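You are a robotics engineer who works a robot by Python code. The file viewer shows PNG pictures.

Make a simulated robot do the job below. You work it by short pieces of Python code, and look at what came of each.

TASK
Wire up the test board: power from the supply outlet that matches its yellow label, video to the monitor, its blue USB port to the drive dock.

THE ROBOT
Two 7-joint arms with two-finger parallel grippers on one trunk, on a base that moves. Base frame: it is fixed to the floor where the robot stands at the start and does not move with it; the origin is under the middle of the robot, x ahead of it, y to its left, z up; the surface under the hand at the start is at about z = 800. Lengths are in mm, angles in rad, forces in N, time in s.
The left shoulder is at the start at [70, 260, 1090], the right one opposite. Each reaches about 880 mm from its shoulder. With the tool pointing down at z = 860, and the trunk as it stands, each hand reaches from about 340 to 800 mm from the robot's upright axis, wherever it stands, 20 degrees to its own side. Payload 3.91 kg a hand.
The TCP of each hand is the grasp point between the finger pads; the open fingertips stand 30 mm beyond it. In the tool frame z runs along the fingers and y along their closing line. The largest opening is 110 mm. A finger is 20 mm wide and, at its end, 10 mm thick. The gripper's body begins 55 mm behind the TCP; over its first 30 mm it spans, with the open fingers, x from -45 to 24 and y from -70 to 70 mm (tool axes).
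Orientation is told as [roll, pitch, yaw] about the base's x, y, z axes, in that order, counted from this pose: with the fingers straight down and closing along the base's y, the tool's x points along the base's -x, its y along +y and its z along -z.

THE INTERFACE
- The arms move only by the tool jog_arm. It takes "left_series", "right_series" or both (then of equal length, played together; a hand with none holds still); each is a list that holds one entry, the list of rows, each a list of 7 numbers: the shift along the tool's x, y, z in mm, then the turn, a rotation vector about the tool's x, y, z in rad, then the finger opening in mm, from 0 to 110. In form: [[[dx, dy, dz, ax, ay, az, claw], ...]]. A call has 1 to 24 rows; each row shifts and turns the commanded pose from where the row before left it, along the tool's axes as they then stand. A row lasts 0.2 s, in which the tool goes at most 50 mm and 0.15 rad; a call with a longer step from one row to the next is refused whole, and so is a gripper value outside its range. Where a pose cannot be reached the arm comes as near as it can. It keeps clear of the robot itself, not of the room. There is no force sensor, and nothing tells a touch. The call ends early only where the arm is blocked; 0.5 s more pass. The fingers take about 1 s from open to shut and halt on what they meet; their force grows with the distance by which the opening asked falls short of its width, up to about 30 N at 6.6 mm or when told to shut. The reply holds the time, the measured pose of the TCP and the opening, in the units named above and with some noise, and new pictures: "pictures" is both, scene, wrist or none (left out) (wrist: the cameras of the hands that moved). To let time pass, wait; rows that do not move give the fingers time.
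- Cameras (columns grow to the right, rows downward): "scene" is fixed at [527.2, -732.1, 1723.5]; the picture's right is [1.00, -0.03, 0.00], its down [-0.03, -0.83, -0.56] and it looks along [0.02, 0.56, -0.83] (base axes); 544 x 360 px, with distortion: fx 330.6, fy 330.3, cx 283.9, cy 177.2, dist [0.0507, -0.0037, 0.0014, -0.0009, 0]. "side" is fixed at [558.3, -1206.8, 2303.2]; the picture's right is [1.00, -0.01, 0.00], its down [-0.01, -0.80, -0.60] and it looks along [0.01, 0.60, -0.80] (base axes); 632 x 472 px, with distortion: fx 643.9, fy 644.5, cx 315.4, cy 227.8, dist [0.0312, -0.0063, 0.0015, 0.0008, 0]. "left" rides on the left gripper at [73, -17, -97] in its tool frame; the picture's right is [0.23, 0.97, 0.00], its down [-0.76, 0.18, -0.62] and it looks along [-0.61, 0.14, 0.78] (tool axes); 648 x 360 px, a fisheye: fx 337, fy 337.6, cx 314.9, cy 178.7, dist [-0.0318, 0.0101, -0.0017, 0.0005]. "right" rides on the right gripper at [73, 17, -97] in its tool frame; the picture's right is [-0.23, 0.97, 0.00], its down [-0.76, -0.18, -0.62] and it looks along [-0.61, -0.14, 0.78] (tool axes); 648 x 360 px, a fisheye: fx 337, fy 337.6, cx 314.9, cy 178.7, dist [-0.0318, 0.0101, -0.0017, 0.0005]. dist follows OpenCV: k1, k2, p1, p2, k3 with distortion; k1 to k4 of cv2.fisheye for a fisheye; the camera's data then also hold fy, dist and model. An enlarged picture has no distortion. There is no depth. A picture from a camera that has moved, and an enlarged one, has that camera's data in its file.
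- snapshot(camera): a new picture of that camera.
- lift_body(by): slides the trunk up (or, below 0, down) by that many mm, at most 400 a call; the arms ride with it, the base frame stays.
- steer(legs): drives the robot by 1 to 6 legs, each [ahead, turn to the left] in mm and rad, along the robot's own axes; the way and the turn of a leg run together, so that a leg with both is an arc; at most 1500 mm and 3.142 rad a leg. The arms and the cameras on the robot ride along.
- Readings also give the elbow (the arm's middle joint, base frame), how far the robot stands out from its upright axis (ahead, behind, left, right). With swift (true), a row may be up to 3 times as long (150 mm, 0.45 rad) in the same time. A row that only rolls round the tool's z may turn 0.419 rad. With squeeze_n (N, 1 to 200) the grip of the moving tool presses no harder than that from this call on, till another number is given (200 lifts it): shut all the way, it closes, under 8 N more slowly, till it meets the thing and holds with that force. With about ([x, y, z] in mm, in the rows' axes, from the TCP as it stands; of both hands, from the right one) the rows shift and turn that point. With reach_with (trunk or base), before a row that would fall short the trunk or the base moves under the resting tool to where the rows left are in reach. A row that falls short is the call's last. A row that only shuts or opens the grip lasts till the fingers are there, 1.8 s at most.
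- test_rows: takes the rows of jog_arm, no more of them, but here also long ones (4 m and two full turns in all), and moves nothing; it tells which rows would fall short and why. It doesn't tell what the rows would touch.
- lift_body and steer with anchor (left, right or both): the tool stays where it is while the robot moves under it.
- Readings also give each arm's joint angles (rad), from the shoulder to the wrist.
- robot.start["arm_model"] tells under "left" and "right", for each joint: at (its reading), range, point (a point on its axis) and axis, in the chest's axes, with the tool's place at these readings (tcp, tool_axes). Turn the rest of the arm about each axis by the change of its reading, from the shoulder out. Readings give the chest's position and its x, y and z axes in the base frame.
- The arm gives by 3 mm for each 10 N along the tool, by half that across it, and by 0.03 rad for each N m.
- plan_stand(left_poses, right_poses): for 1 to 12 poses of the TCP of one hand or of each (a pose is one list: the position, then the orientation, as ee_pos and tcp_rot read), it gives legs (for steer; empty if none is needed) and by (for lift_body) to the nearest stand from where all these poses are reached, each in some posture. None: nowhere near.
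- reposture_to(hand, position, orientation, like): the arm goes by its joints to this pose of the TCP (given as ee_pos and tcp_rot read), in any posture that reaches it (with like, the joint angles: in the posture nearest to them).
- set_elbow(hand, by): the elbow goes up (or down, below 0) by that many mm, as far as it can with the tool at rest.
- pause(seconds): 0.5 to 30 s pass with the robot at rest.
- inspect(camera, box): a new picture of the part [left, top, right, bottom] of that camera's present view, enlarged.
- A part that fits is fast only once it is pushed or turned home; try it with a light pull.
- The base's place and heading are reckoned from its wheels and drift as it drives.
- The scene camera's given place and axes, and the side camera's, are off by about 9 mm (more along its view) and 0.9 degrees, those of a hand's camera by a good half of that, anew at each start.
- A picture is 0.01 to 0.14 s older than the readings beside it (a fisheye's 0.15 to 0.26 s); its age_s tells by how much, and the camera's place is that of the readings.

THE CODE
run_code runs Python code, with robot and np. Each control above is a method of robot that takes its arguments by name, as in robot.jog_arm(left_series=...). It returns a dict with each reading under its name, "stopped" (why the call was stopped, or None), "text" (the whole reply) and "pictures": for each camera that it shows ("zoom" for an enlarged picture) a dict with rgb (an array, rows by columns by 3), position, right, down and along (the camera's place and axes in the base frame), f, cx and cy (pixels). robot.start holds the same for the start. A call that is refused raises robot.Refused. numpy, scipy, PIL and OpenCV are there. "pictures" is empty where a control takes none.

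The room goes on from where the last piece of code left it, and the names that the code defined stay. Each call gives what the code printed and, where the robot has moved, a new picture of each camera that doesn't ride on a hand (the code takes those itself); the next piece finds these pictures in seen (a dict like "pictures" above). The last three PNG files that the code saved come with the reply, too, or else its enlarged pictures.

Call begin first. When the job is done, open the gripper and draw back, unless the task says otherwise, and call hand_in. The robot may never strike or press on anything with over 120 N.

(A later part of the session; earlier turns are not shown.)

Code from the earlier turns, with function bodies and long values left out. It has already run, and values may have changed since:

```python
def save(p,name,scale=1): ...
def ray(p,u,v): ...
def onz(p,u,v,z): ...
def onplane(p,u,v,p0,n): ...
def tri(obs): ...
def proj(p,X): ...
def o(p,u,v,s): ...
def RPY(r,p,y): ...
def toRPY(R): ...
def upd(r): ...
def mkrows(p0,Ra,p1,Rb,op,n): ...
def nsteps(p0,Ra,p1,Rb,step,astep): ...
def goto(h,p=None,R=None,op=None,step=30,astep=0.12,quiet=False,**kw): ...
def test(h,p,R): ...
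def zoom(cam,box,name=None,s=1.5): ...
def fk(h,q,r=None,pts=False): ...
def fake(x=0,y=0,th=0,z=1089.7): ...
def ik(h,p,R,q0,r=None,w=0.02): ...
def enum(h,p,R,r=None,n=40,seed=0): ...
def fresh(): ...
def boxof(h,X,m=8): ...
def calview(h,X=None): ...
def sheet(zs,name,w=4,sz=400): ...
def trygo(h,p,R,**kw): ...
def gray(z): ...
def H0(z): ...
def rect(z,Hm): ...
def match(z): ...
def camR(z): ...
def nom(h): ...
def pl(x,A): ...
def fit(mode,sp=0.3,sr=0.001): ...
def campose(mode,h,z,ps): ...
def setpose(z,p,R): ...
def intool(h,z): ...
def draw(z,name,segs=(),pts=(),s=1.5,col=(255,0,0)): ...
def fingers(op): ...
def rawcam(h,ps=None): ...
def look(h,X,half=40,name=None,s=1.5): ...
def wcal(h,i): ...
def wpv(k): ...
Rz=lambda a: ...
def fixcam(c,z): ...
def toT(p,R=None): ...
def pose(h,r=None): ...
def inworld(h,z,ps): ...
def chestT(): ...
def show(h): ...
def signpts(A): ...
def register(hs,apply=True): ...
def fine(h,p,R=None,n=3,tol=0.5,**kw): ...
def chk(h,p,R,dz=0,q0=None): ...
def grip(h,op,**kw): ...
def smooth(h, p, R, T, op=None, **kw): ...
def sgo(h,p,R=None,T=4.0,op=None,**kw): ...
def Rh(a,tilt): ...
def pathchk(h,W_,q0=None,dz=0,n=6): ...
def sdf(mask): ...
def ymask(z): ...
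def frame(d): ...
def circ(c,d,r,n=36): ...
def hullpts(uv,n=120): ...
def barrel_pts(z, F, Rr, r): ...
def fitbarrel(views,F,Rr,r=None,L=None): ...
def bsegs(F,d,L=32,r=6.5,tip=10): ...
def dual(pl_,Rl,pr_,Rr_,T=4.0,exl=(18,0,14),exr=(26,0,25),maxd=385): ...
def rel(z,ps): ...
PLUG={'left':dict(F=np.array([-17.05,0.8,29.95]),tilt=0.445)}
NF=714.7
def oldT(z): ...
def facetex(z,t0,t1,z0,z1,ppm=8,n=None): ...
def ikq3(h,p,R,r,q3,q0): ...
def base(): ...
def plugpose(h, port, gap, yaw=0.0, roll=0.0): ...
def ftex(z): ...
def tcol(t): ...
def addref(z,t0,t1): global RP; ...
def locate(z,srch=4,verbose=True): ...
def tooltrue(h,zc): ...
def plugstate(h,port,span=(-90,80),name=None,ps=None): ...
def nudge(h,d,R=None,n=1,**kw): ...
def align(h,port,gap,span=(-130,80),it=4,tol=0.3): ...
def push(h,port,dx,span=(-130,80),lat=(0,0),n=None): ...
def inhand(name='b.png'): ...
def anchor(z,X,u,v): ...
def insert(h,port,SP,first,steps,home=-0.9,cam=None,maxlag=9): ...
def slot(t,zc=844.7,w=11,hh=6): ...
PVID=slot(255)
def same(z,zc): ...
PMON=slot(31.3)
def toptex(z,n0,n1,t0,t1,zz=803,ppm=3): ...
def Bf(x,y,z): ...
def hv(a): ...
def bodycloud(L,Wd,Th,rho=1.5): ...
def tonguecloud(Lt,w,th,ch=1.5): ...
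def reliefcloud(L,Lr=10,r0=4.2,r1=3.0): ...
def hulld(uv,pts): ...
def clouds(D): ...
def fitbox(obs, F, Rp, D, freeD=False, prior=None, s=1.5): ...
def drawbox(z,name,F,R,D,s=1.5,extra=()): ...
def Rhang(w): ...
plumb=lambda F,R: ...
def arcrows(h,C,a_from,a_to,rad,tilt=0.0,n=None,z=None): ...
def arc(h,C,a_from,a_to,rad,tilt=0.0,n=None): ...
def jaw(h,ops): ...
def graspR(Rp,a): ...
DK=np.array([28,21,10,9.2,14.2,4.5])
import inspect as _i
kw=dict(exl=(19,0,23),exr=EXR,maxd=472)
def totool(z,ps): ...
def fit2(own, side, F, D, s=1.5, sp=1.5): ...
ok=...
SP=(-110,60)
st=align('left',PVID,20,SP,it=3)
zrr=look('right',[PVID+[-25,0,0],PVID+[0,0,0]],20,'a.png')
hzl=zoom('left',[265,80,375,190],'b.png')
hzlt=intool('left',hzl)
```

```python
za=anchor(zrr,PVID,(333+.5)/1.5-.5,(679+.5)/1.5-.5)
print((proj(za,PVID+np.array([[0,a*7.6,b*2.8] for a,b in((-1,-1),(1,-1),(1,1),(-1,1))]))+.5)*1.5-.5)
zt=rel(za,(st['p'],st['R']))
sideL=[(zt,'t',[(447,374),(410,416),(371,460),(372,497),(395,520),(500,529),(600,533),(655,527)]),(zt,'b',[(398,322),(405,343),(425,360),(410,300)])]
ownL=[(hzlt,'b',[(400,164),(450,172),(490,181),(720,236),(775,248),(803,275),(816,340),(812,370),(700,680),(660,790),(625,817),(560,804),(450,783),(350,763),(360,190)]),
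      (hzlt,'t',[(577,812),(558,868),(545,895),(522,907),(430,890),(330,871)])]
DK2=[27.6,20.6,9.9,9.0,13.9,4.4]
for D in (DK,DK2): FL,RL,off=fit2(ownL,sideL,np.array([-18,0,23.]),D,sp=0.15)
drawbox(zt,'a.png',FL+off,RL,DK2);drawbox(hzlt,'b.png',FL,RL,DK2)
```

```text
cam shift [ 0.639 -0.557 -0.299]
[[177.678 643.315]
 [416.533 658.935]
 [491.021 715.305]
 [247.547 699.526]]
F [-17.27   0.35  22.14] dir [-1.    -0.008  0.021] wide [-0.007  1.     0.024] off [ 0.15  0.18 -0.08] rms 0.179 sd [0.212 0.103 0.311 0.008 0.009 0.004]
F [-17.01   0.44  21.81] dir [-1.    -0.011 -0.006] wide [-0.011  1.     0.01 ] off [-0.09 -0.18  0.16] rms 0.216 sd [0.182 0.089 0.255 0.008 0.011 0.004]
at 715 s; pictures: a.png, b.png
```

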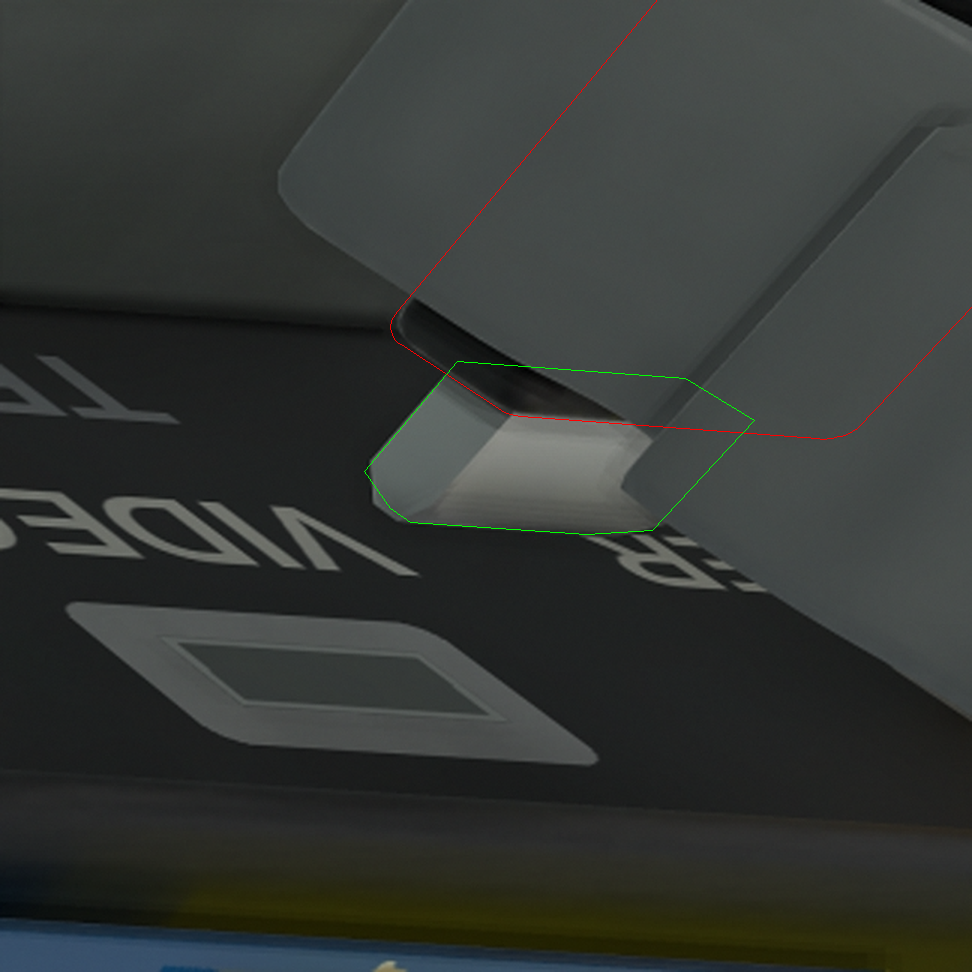

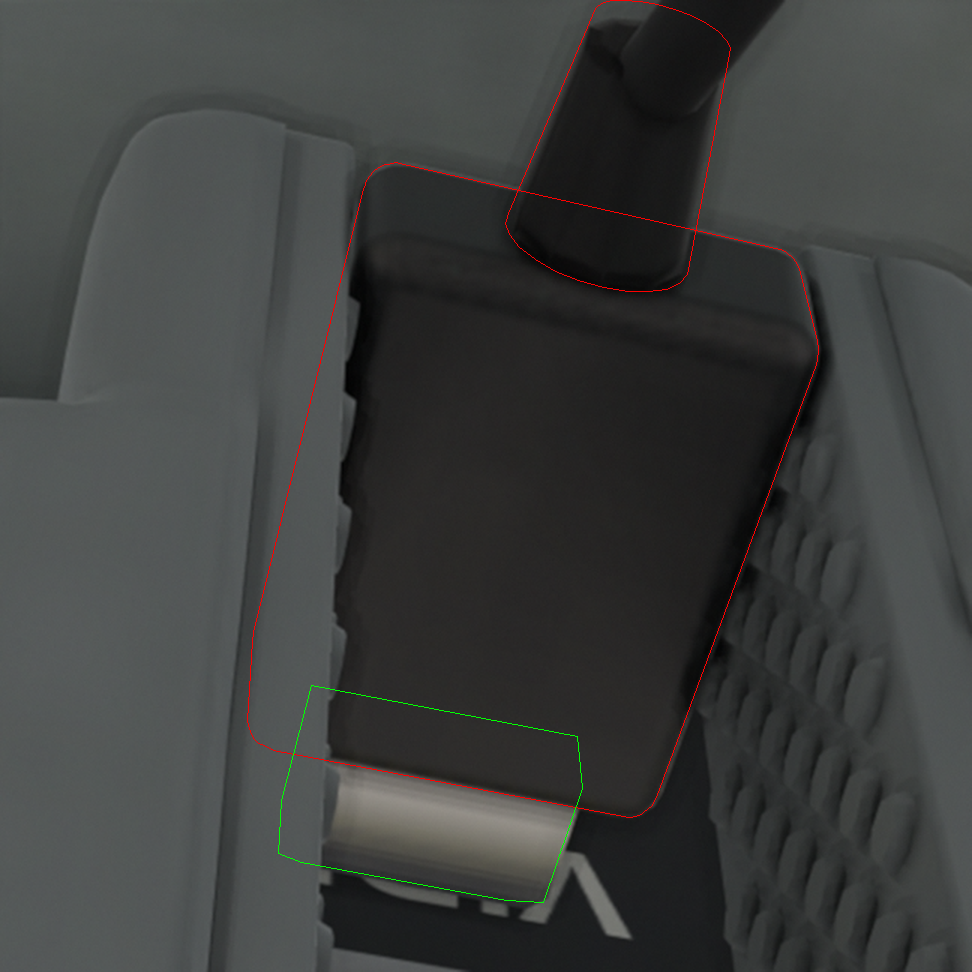

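```python
PLUG['left']=dict(F=np.array([-17.2,0.33,22.1]),tilt=0.005)
st=align('left',PVID,13,SP,it=4,tol=0.25)
st,lag=insert('left',PVID,SP,5.5,[3,3,2.5,2,2,2],cam='right')
```

```text
locate: n 29 t span 156.0 272.0 corr [ 0.518 -0.473 -1.026] [-0.522  0.122 -1.47 ] med px 0.05
front-port [-21.04   0.18   0.52] tip lateral [0.17 0.5 ] dir yaw/pitch [-0.001 -0.002] roll 0.0 | true-read [ 0.77 -0.8  -1.06]
locate: n 28 t span 156.0 262.0 corr [ 0.502  0.257 -1.334] [-0.523  0.509 -2.847] med px 0.06
front-port [-12.18  -0.18  -0.12] tip lateral [-0.19 -0.12] dir yaw/pitch [-0.002 -0.001] roll -0.001 | true-read [ 0.22 -0.04 -1.61]
locate: n 28 t span 156.0 262.0 corr [ 0.502  0.259 -1.334] [-0.533  0.506 -2.85 ] med px 0.05
front-port [-12.18  -0.18  -0.12] tip lateral [-0.19 -0.12] dir yaw/pitch [-0.002 -0.001] roll -0.001 | true-read [ 0.22 -0.04 -1.61]
locate: n 26 t span 156.0 222.0 corr [ 0.636 -0.146 -0.851] [-0.715  0.304 -2.298] med px 0.06
front-port [-7.64 -0.43 -0.39] tip lateral [-0.45 -0.4 ] dir yaw/pitch [-0.002 -0.001] roll -0.0 | true-read [ 1.27 -0.16 -0.89]
   pushed 5.5 lag 1.0
locate: n 26 t span 156.0 222.0 corr [ 1.353 -0.572 -0.032] [-0.471  0.429 -1.554] med px 0.05
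front-port [-6.35  0.07 -0.42] tip lateral [ 0.06 -0.45] dir yaw/pitch [-0.001 -0.004] roll -0.001 | true-read [ 1.67 -0.57  0.13]
   pushed 8.5 lag 2.7
locate: n 26 t span 156.0 222.0 corr [ 0.651 -0.35  -1.174] [-0.798  0.531 -1.847] med px 0.07
front-port [-5.04  0.2  -0.32] tip lateral [ 0.2  -0.39] dir yaw/pitch [ 0.    -0.008] roll 0.002 | true-read [ 0.27 -0.26 -0.7 ]
   pushed 11.5 lag 4.4
locate: n 26 t span 156.0 222.0 corr [ 1.183  0.093 -1.098] [-0.581  0.301 -2.893] med px 0.06
front-port [-1.83  0.37 -0.4 ] tip lateral [ 0.34 -0.5 ] dir yaw/pitch [-0.003 -0.011] roll -0.001 | true-read [-0.06 -0.19 -1.41]
   pushed 14.0 lag 3.6
locate: n 26 t span 156.0 222.0 corr [ 0.664 -0.064 -0.255] [-0.944  0.536 -1.442] med px 0.07
front-port [ 0.02  0.31 -0.4 ] tip lateral [ 0.3  -0.47] dir yaw/pitch [-0.001 -0.008] roll 0.001 | true-read [ 1.15 -0.54 -1.27]
   pushed 16.0 lag 3.8
at 722 s; pictures: scene, side, a.png
```

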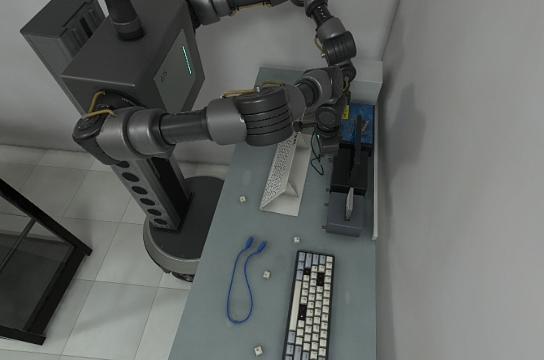

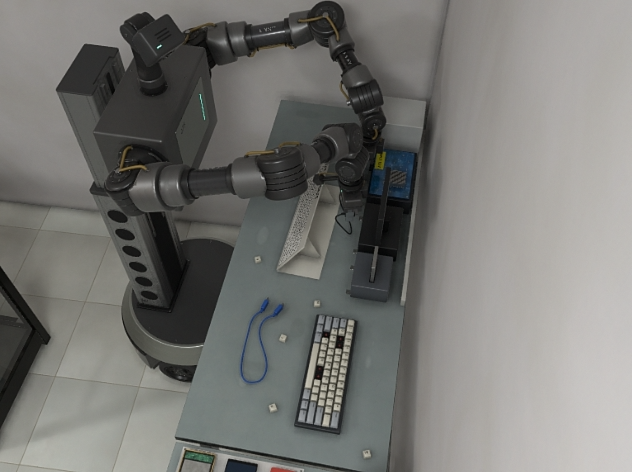

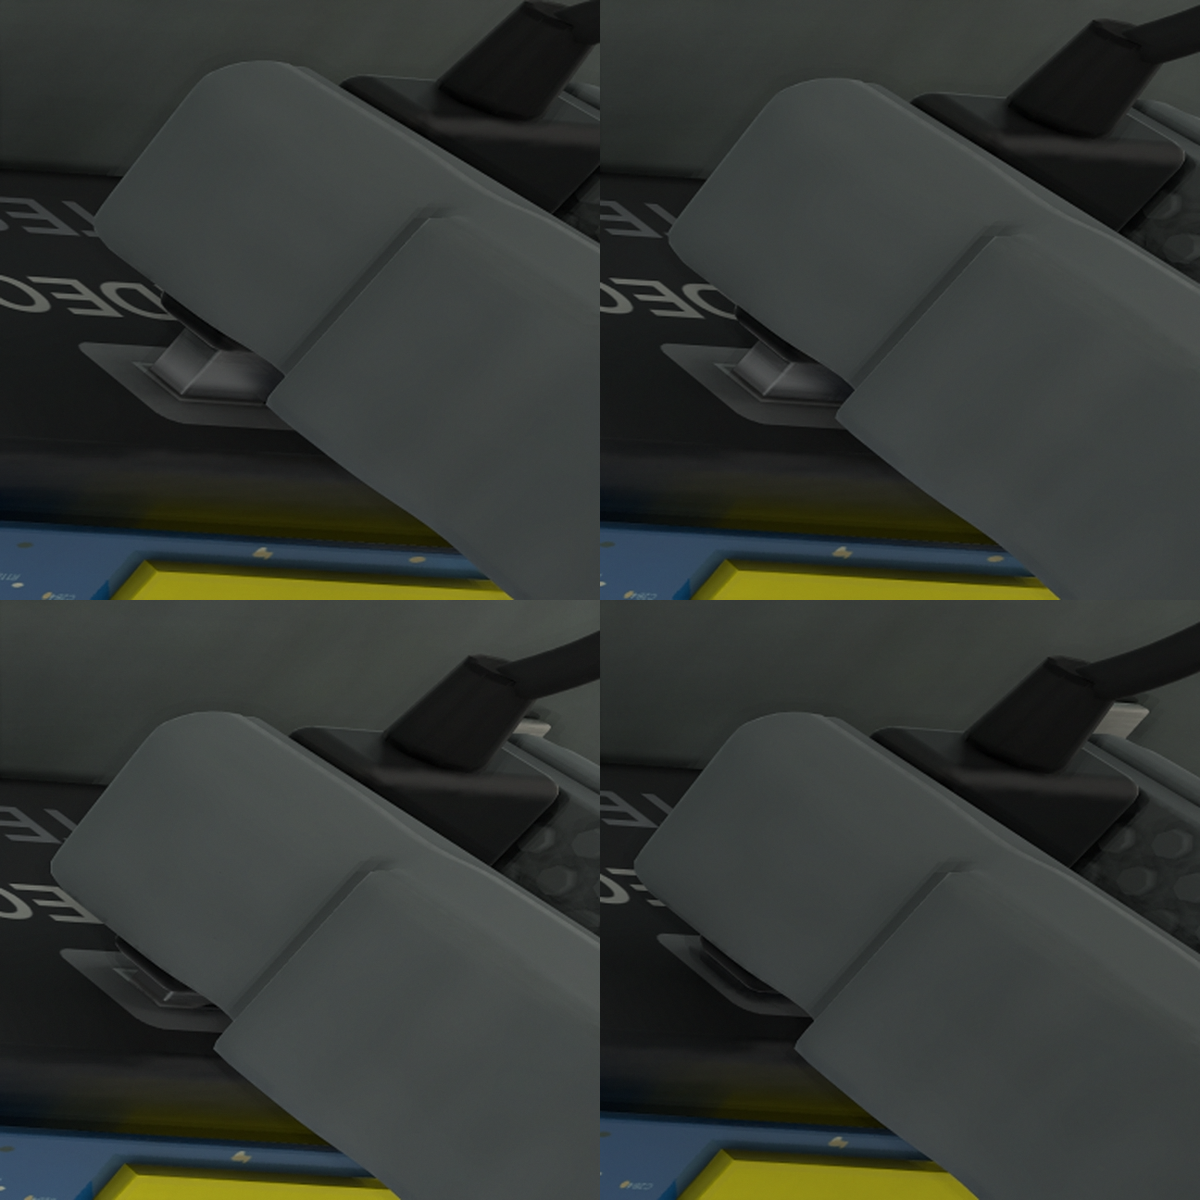

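```python
es=[]
for dx in (1.5,1.5):
    st=push('left',PVID,dx,SP);es.append(st['e'][0])
print(es)
za1=look('right',[PVID+[-10,0,0]],22)
lag=19-(es[-1]+12.18);print('lag',lag)
st=push('left',PVID,-(lag+2),SP)
za2=look('right',[PVID+[-10,0,0]],22)
hz2=zoom('left',[265,80,375,190]);sheet([za1,za2,hzl,hz2],'a.png',2,600)
```

```text
locate: n 26 t span 156.0 222.0 corr [ 0.638 -0.101 -0.257] [-0.865  0.547 -1.389] med px 0.07
front-port [ 0.04  0.3  -0.4 ] tip lateral [ 0.29 -0.47] dir yaw/pitch [-0.001 -0.008] roll 0.001 | true-read [ 1.07 -0.57 -1.27]
locate: n 26 t span 156.0 222.0 corr [ 0.894 -0.314 -0.928] [-1.556  0.726 -0.754] med px 0.08
front-port [ 0.38  0.27 -0.32] tip lateral [ 0.28 -0.46] dir yaw/pitch [ 0.001 -0.015] roll 0.002 | true-read [ 0.66 -0.64 -1.26]
[np.float64(0.04368107760171824), np.float64(0.3844021406449656)]
lag 6.435597859355035
locate: n 26 t span 156.0 222.0 corr [ 0.933 -0.458 -1.437] [-0.416  0.489 -2.331] med px 0.06
front-port [ 0.48  0.27 -0.53] tip lateral [ 0.27 -0.53] dir yaw/pitch [ 0. -0.] roll 0.001 | true-read [ 0.71 -0.56 -1.43]
at 726 s; pictures: scene, side, a.png
```

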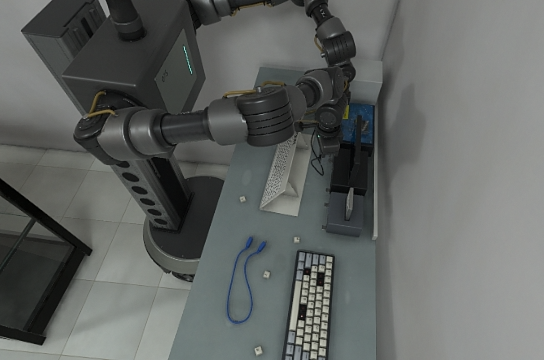

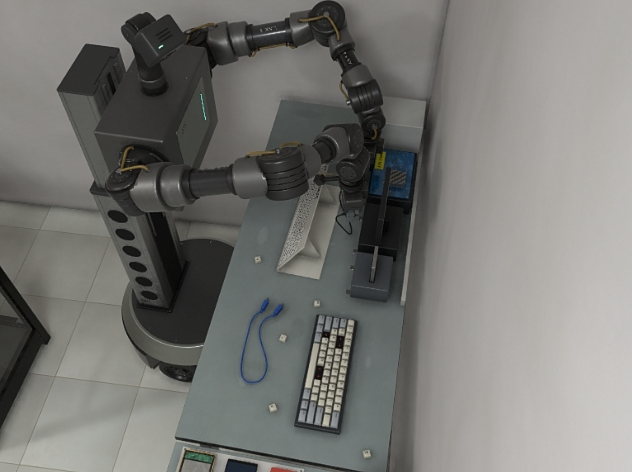

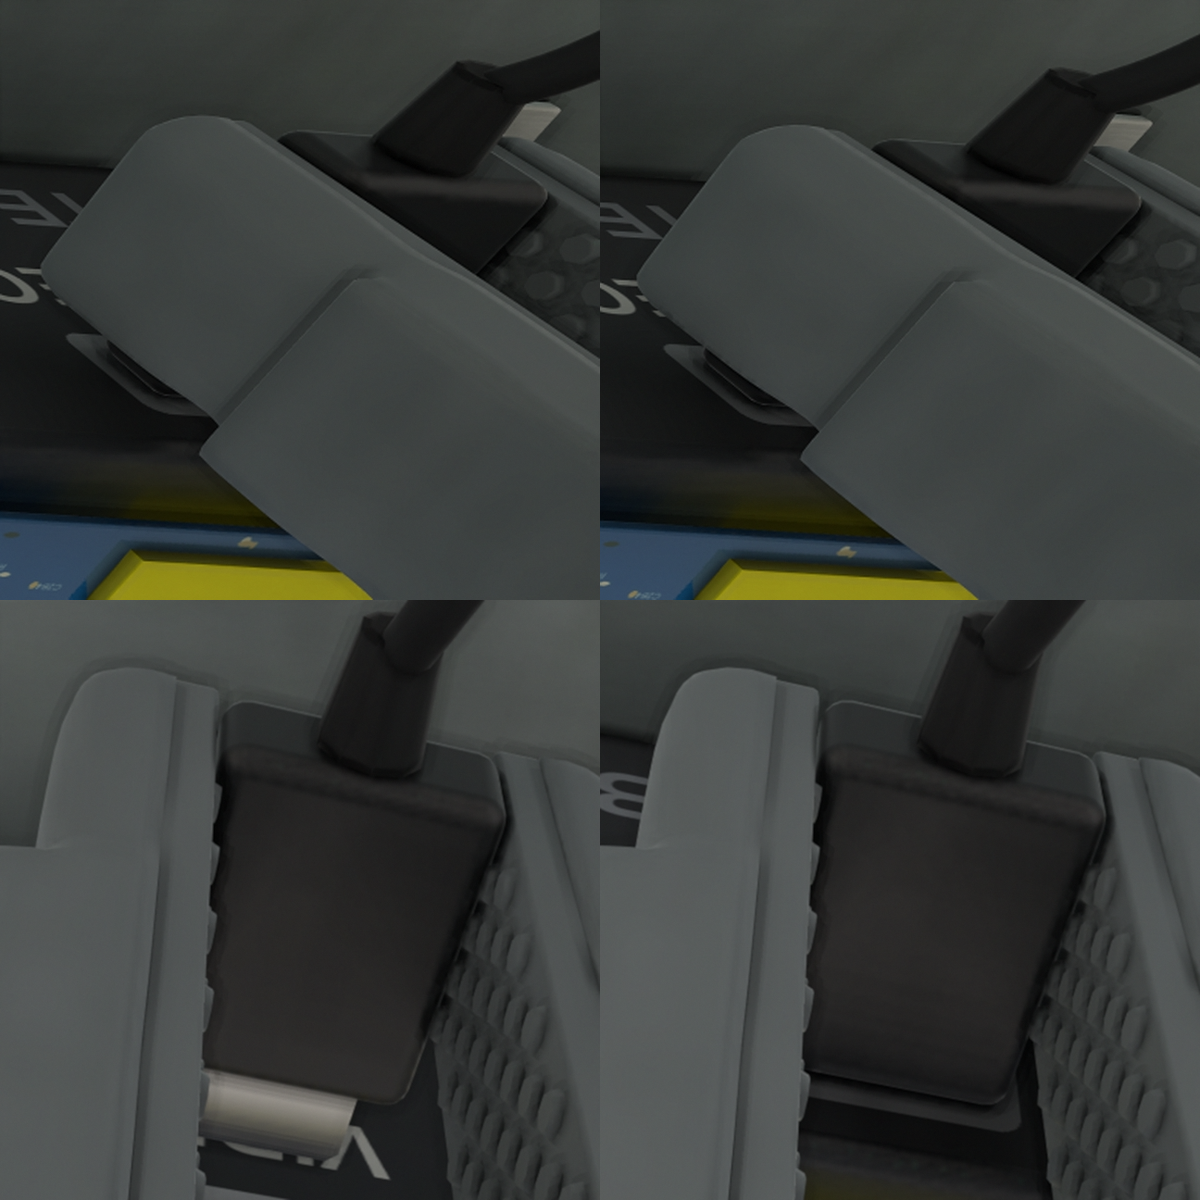

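```python
st=push('left',PVID,1.5,SP)
jaw('left',[22,25,28,31]);robot.pause(seconds=0.5);fresh()
nudge('left',[-3,0,25],n=4);nudge('left',[-10,0,30],n=3)
ok=dual([676,245,925],RPY(0,0,-.35),[675,31.5,885],RPY(0,0,0),T=2.4,**kw)
SPm=(-110,110)
st=plugstate('right',PMON,SPm,'b.png')
zl=look('left',[PVID+[-35,0,0],PVID],40,'a.png')
save(robot.snapshot(camera='left')['pictures']['left'],'c.png',1.5)
```

```text
locate: n 26 t span 156.0 222.0 corr [ 0.916 -0.372 -1.351] [-0.781  0.637 -2.798] med px 0.08
front-port [ 0.43  0.28 -0.45] tip lateral [ 0.29 -0.44] dir yaw/pitch [0.001 0.001] roll 0.002 | true-read [ 0.74 -0.55 -1.37]
left t 734.2 [675.5 245.8 926.2] [ 0.001  0.    -0.345] op 30.5 q [ 1.93  0.32 -2.06  1.61 -1.19  0.33  2.5 ] elb [ 531.  429. 1261.]
right t 734.2 [672.4  31.5 883.7] [ 0.003 -0.003 -0.004] op 19.6 q [ 1.81  0.02 -2.01  1.41 -1.17  0.3   2.96] elb [ 554. -170. 1225.]
span 224
locate: n 19 t span -111.0 172.0 corr [ 2.17   0.139 -0.887] [-0.1   -0.023  7.893] med px 0.05
front-port [-21.17   0.    19.12] tip lateral [ 0.03 19.15] dir yaw/pitch [0.004 0.003] roll 0.004 | true-read [ 3.1   0.19 -0.76]
at 734 s; pictures: scene, side, b.png, a.png, c.png
```

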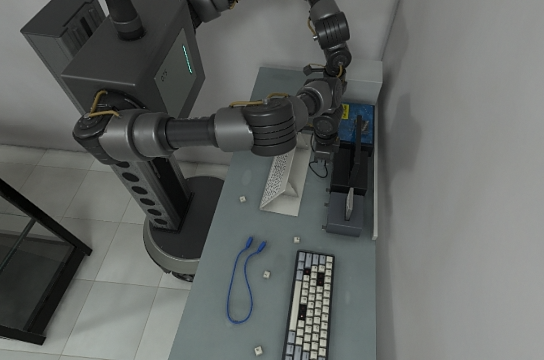

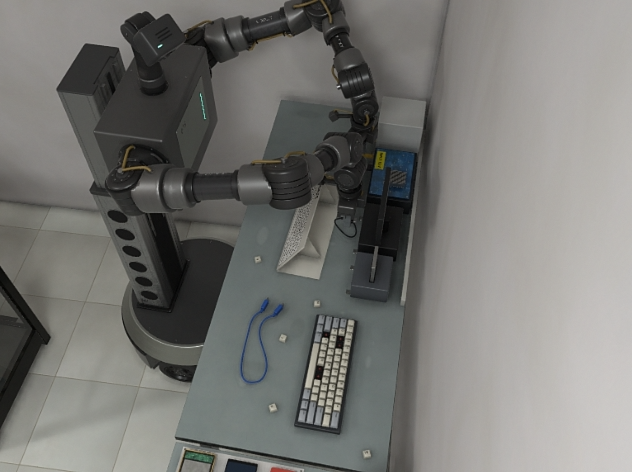

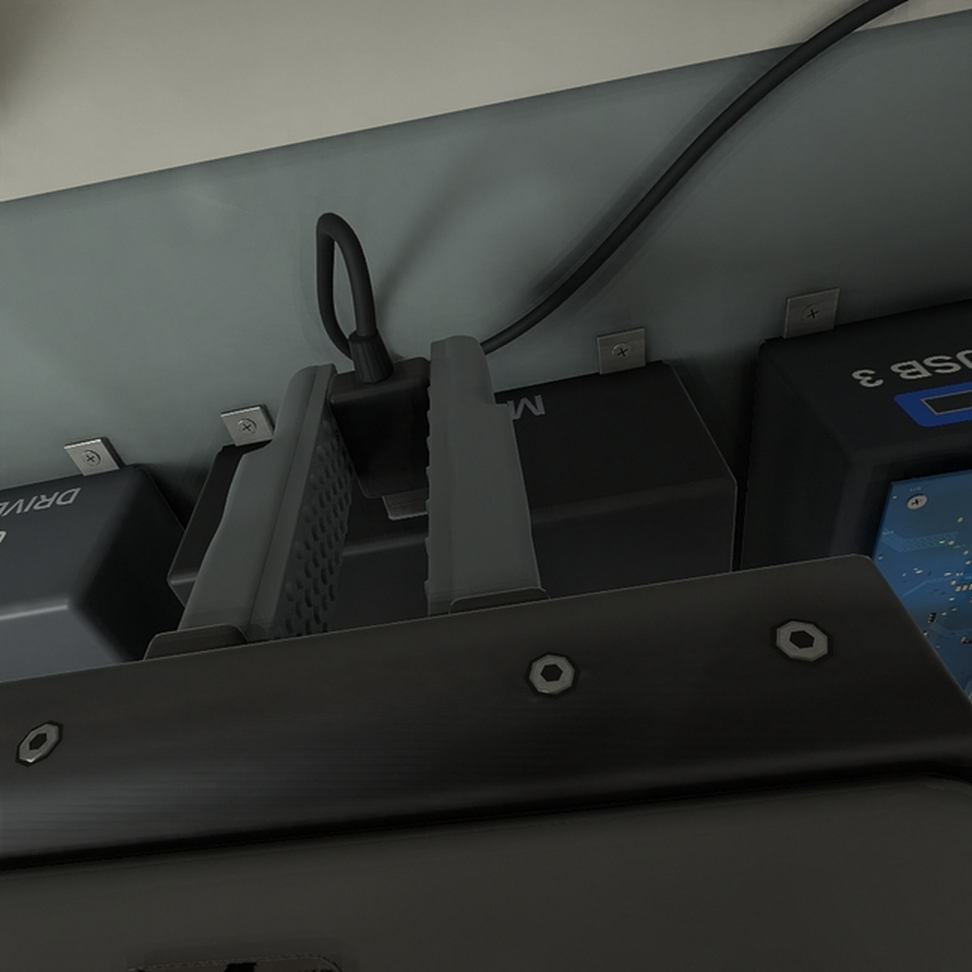

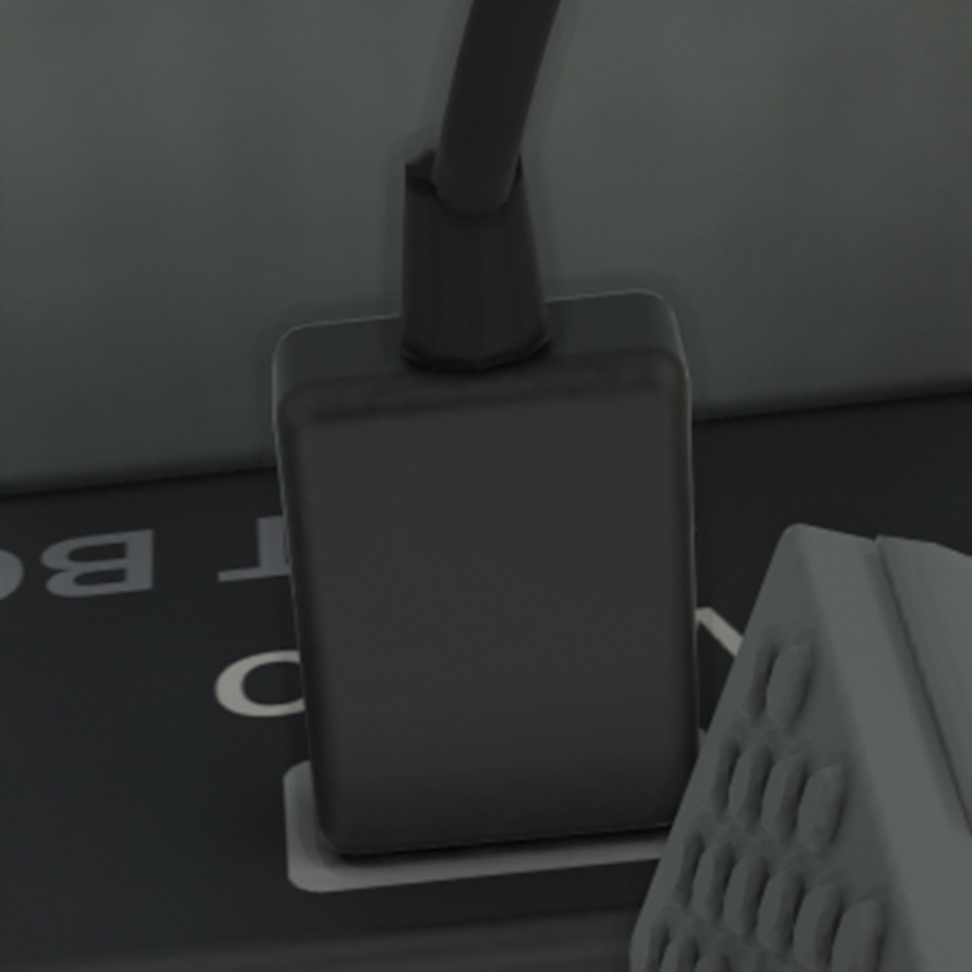

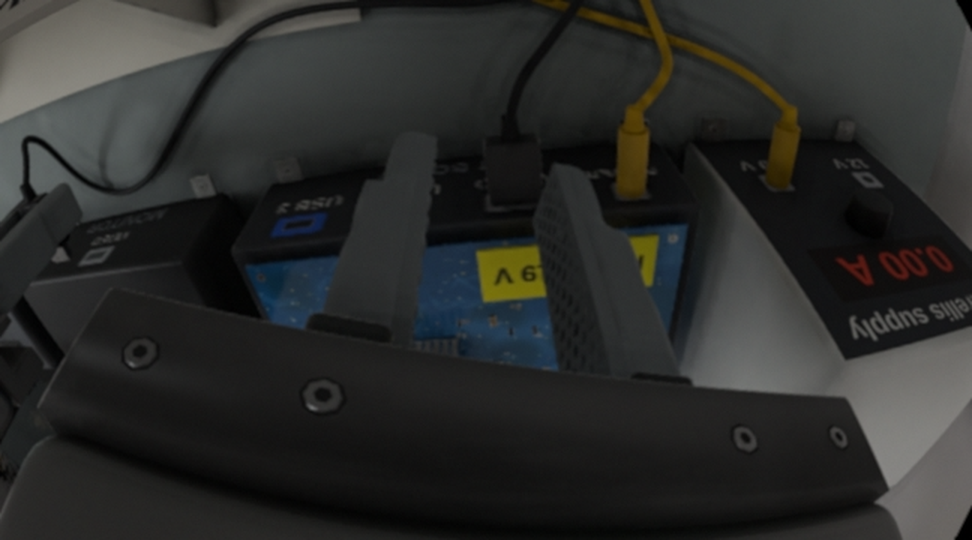

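```python
SPm=(-150,135)
st=align('right',PMON,19,SPm,it=3);show('right')
fresh();st=plugstate('right',PMON,SPm,'c.png')
zll=look('left',[PMON+[-25,0,0],PMON+[0,0,0]],20,'a.png')
hzr=zoom('right',[235,90,345,200],'b.png');hzrt=intool('right',hzr)
```

```text
locate: n 44 t span -158.0 214.0 corr [ 1.504  0.759 -1.119] [0.061 0.035 1.366] med px 0.04
front-port [-22.05   0.12  18.87] tip lateral [ 0.1 18.9] dir yaw/pitch [-0.003  0.003] roll 0.004 | true-read [ 2.24  0.33 -1.02]
locate: n 49 t span -158.0 214.0 corr [ 1.376  0.28  -2.134] [0.467 0.072 0.141] med px 0.05
front-port [-20.01   0.41   0.08] tip lateral [0.39 0.12] dir yaw/pitch [-0.002  0.004] roll 0.003 | true-read [ 1.45  0.47 -1.9 ]
locate: n 50 t span -158.0 214.0 corr [ 1.502  1.451 -0.932] [0.222 0.081 1.334] med px 0.05
front-port [-18.7   -0.41  -0.05] tip lateral [-0.43 -0.01] dir yaw/pitch [-0.002  0.004] roll 0.003 | true-read [ 1.05  1.05 -1.34]
locate: n 50 t span -158.0 214.0 corr [ 1.489  1.44  -0.916] [0.359 0.095 1.309] med px 0.04
front-port [-18.67  -0.4   -0.04] tip lateral [-0.42 -0.  ] dir yaw/pitch [-0.002  0.004] roll 0.003 | true-read [ 0.98  1.04 -1.33]
right t 738.3 [677.   30.4 865.1] [ 0.003 -0.003 -0.004] op 19.6 q [ 1.78  0.02 -2.03  1.38 -1.16  0.28  2.95] elb [ 557. -162. 1209.]
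locate: n 51 t span -158.0 214.0 corr [ 1.489  1.445 -0.916] [0.359 0.084 1.292] med px 0.04
front-port [-18.67  -0.39  -0.03] tip lateral [-0.42 -0.  ] dir yaw/pitch [-0.002  0.004] roll 0.003 | true-read [ 0.98  1.04 -1.32]
at 739 s; pictures: scene, side, c.png, a.png, b.png
```

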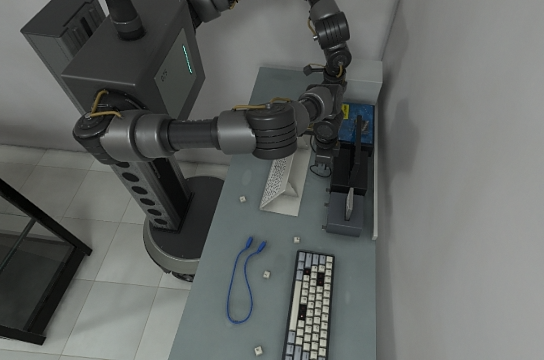

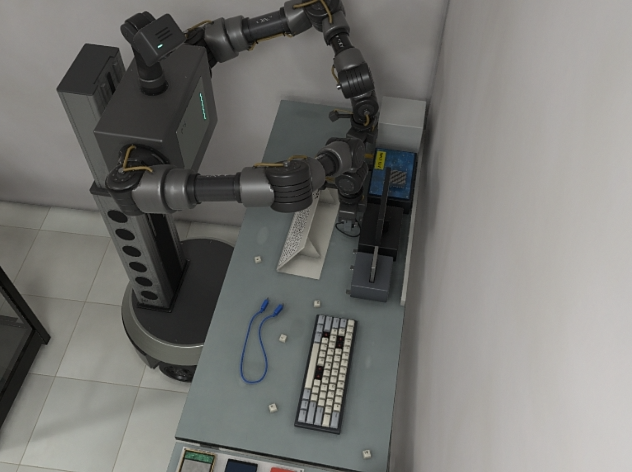

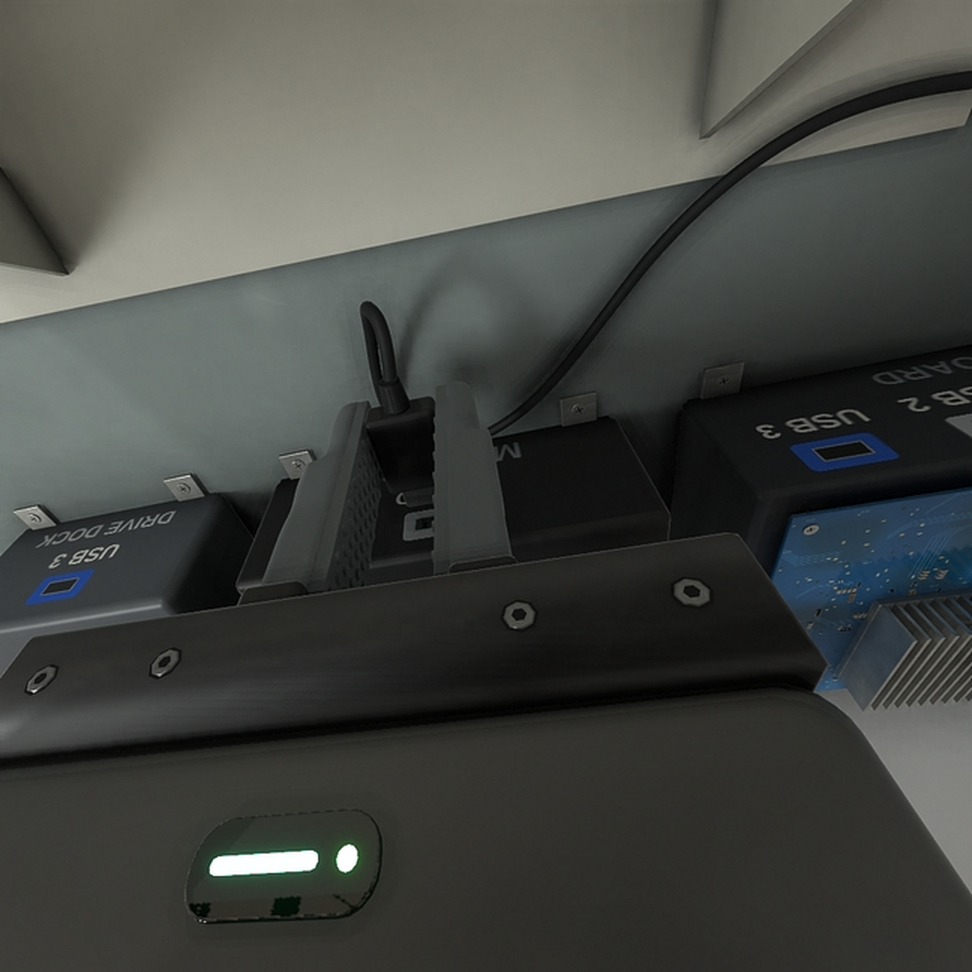

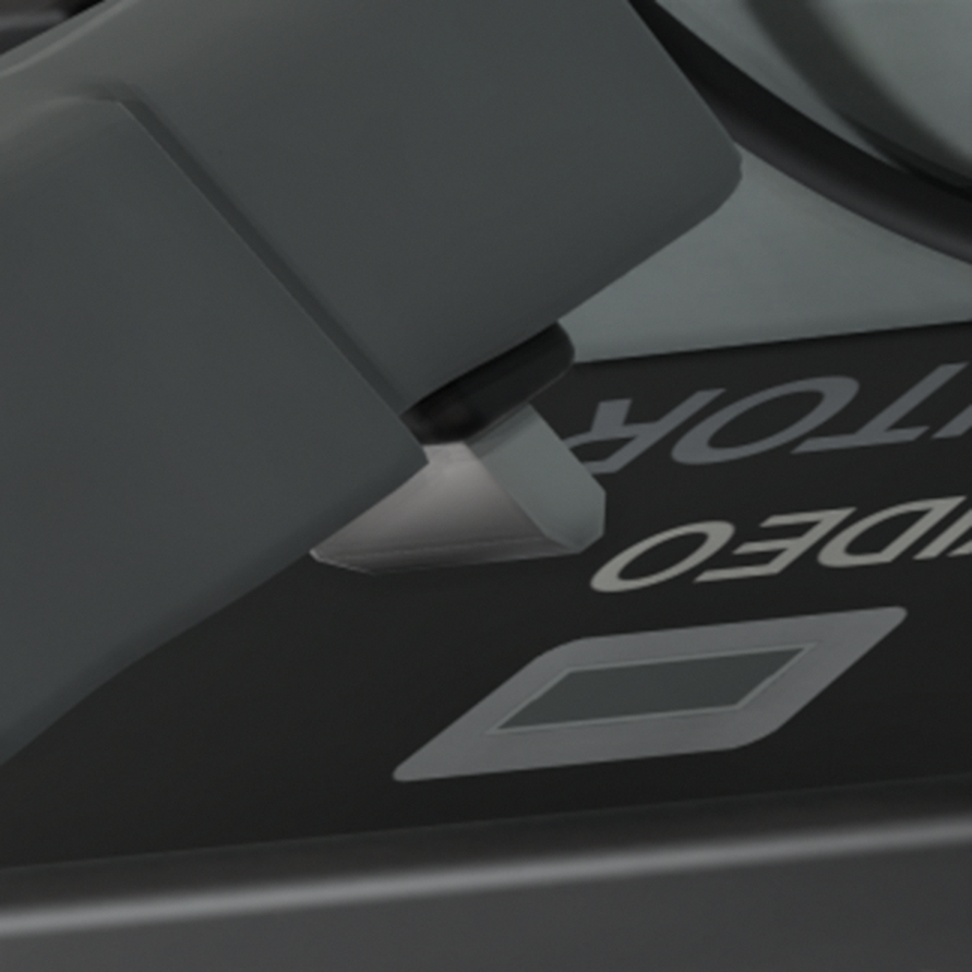

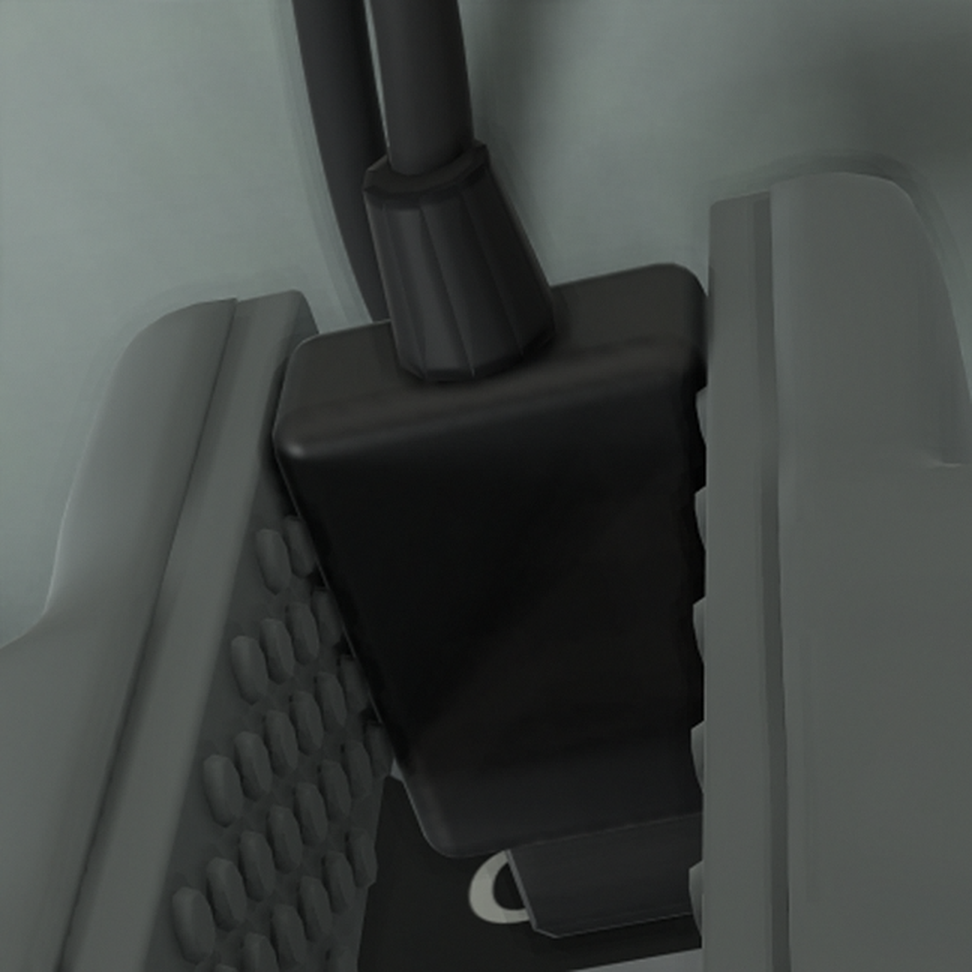

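```python
za=anchor(zll,PMON,(651+.5)/1.5-.5,(689+.5)/1.5-.5)
print((proj(za,PMON+np.array([[0,a*7.6,b*2.8] for a,b in((-1,-1),(1,-1),(1,1),(-1,1))]))+.5)*1.5-.5)
zt=rel(za,(st['p'],st['R']))
sideR2=[(zt,'t',[(530,404),(568,450),(604,492),(603,535),(578,553),(480,563),(372,572),(312,556)]),(zt,'b',[(558,323),(574,350),(568,372),(530,397)])]
ownR=[(hzrt,'b',[(330,333),(380,322),(560,286),(640,267),(665,263),(700,285),(290,355),(277,405),(276,445),(300,505),(420,825),(460,856),(520,845),(600,829),(680,814)]),
      (hzrt,'t',[(508,852),(525,897),(534,926),(555,936),(620,925),(690,913)])]
for D in (DK2,DK): FR,RR,off=fit2(ownR,sideR2,np.array([-18,0,19.]),D,sp=0.15)
drawbox(zt,'a.png',FR+off,RR,DK);drawbox(hzrt,'b.png',FR,RR,DK)
```

```text
cam shift [-0.201  0.301 -0.499]
[[568.547 672.908]
 [801.588 649.531]
 [735.518 705.496]
 [498.083 729.08 ]]
F [-16.48   0.35  16.68] dir [-1.     0.006  0.005] wide [0.006 1.    0.01 ] off [ 0.14 -0.02 -0.01] rms 0.256 sd [0.173 0.093 0.236 0.01  0.01  0.004]
F [-16.71   0.47  16.82] dir [-0.999  0.003  0.032] wide [ 0.002  1.    -0.001] off [ 0.44 -0.29 -0.16] rms 0.26 sd [0.366 0.167 0.512 0.007 0.01  0.004]
at 739 s; pictures: a.png, b.png
```

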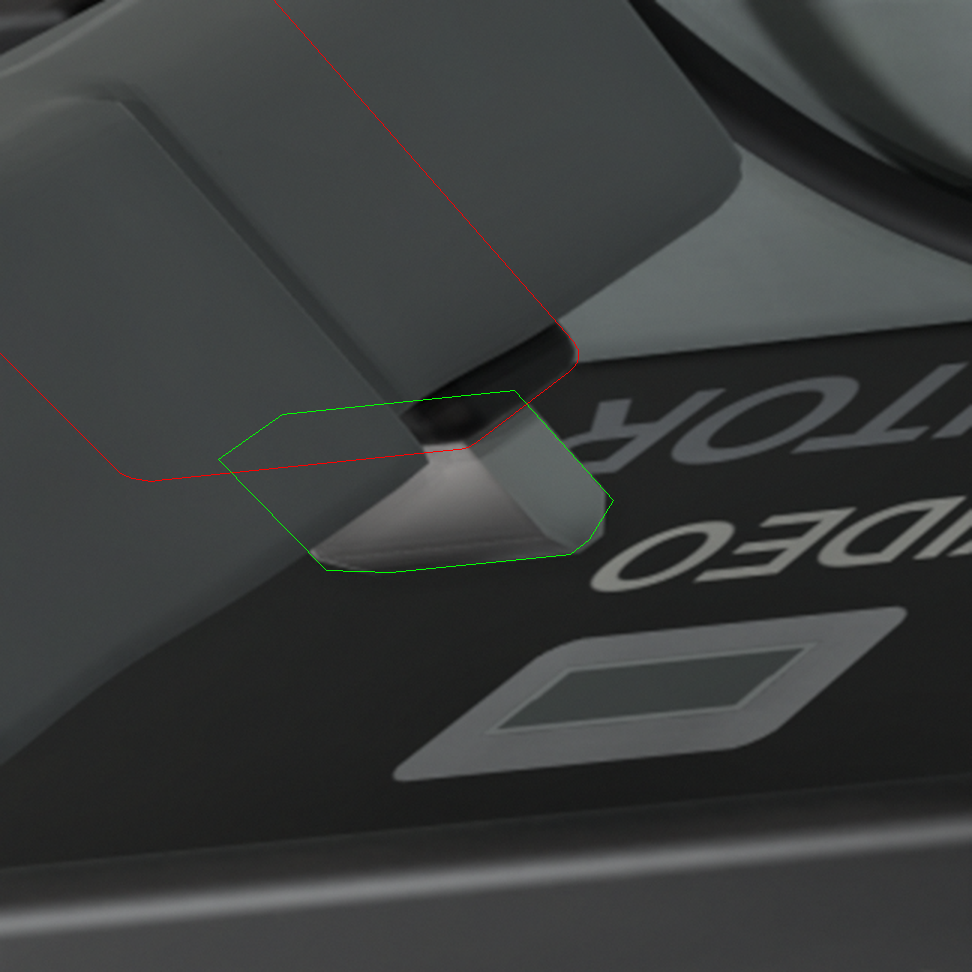

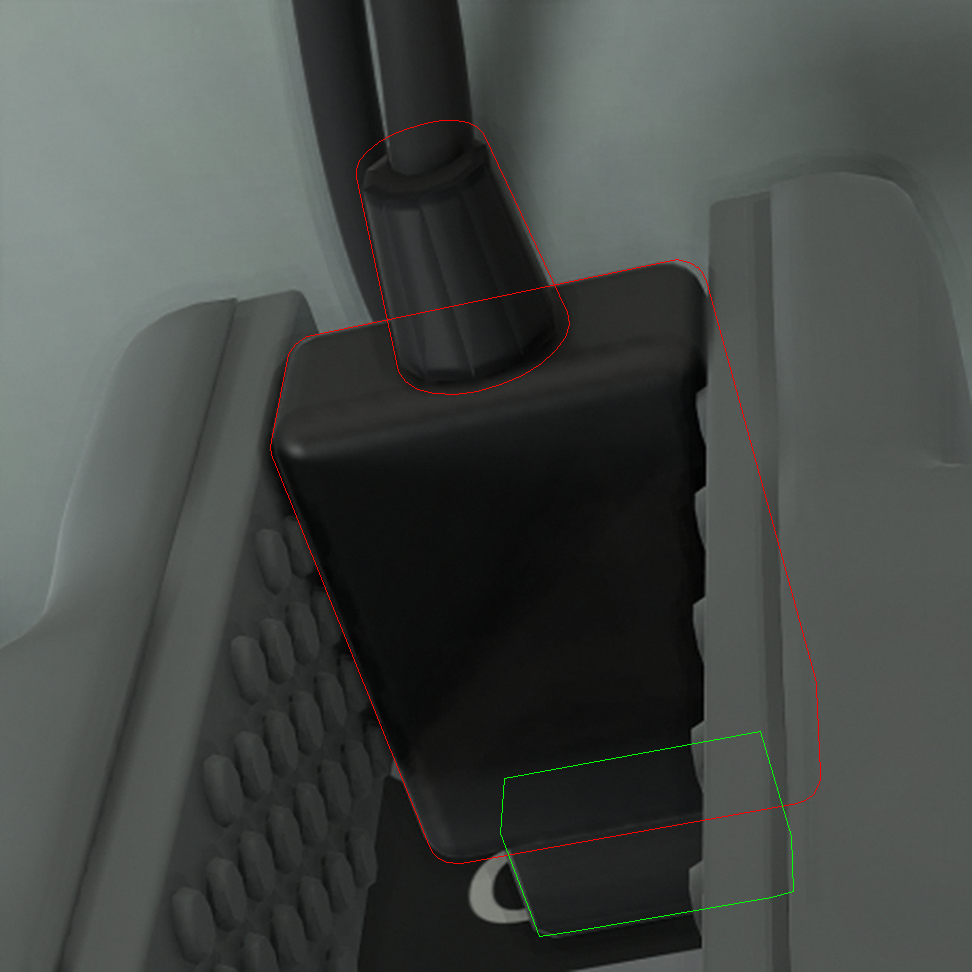

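```python
PLUG['right']=dict(F=np.array([-16.7,0.3,16.9]),tilt=0.008)
st=align('right',PMON,12,SPm,it=4,tol=0.25);show('right')
zll=look('left',[PMON+[-20,0,0],PMON+[0,0,0]],20)
za=anchor(zll,PMON,*(proj(za,[PMON])[0])) if False else zll
save(zll,'a.png',1.5)
zoom('scene',[270,110,370,210],'b.png');zoom('side',[290,150,390,250],'c.png')
```

```text
locate: n 50 t span -158.0 214.0 corr [ 1.493  1.442 -0.915] [0.321 0.073 1.279] med px 0.04
front-port [-19.97   0.19   2.07] tip lateral [0.17 2.03] dir yaw/pitch [-0.002 -0.004] roll 0.003 | true-read [ 0.99  1.03 -1.32]
locate: n 43 t span -158.0 214.0 corr [ 0.976  0.916 -1.209] [-0.023  0.167  1.04 ] med px 0.05
front-port [-11.84  -0.17   0.24] tip lateral [-0.19  0.21] dir yaw/pitch [-0.003 -0.004] roll 0.003 | true-read [ 1.13  1.33 -0.65]
right t 740.6 [685.   29.7 862.6] [ 0.003 -0.003 -0.004] op 19.6 q [ 1.76  0.01 -2.    1.32 -1.19  0.28  2.9 ] elb [ 557. -163. 1204.]
at 741 s; pictures: scene, side, a.png, b.png, c.png
```

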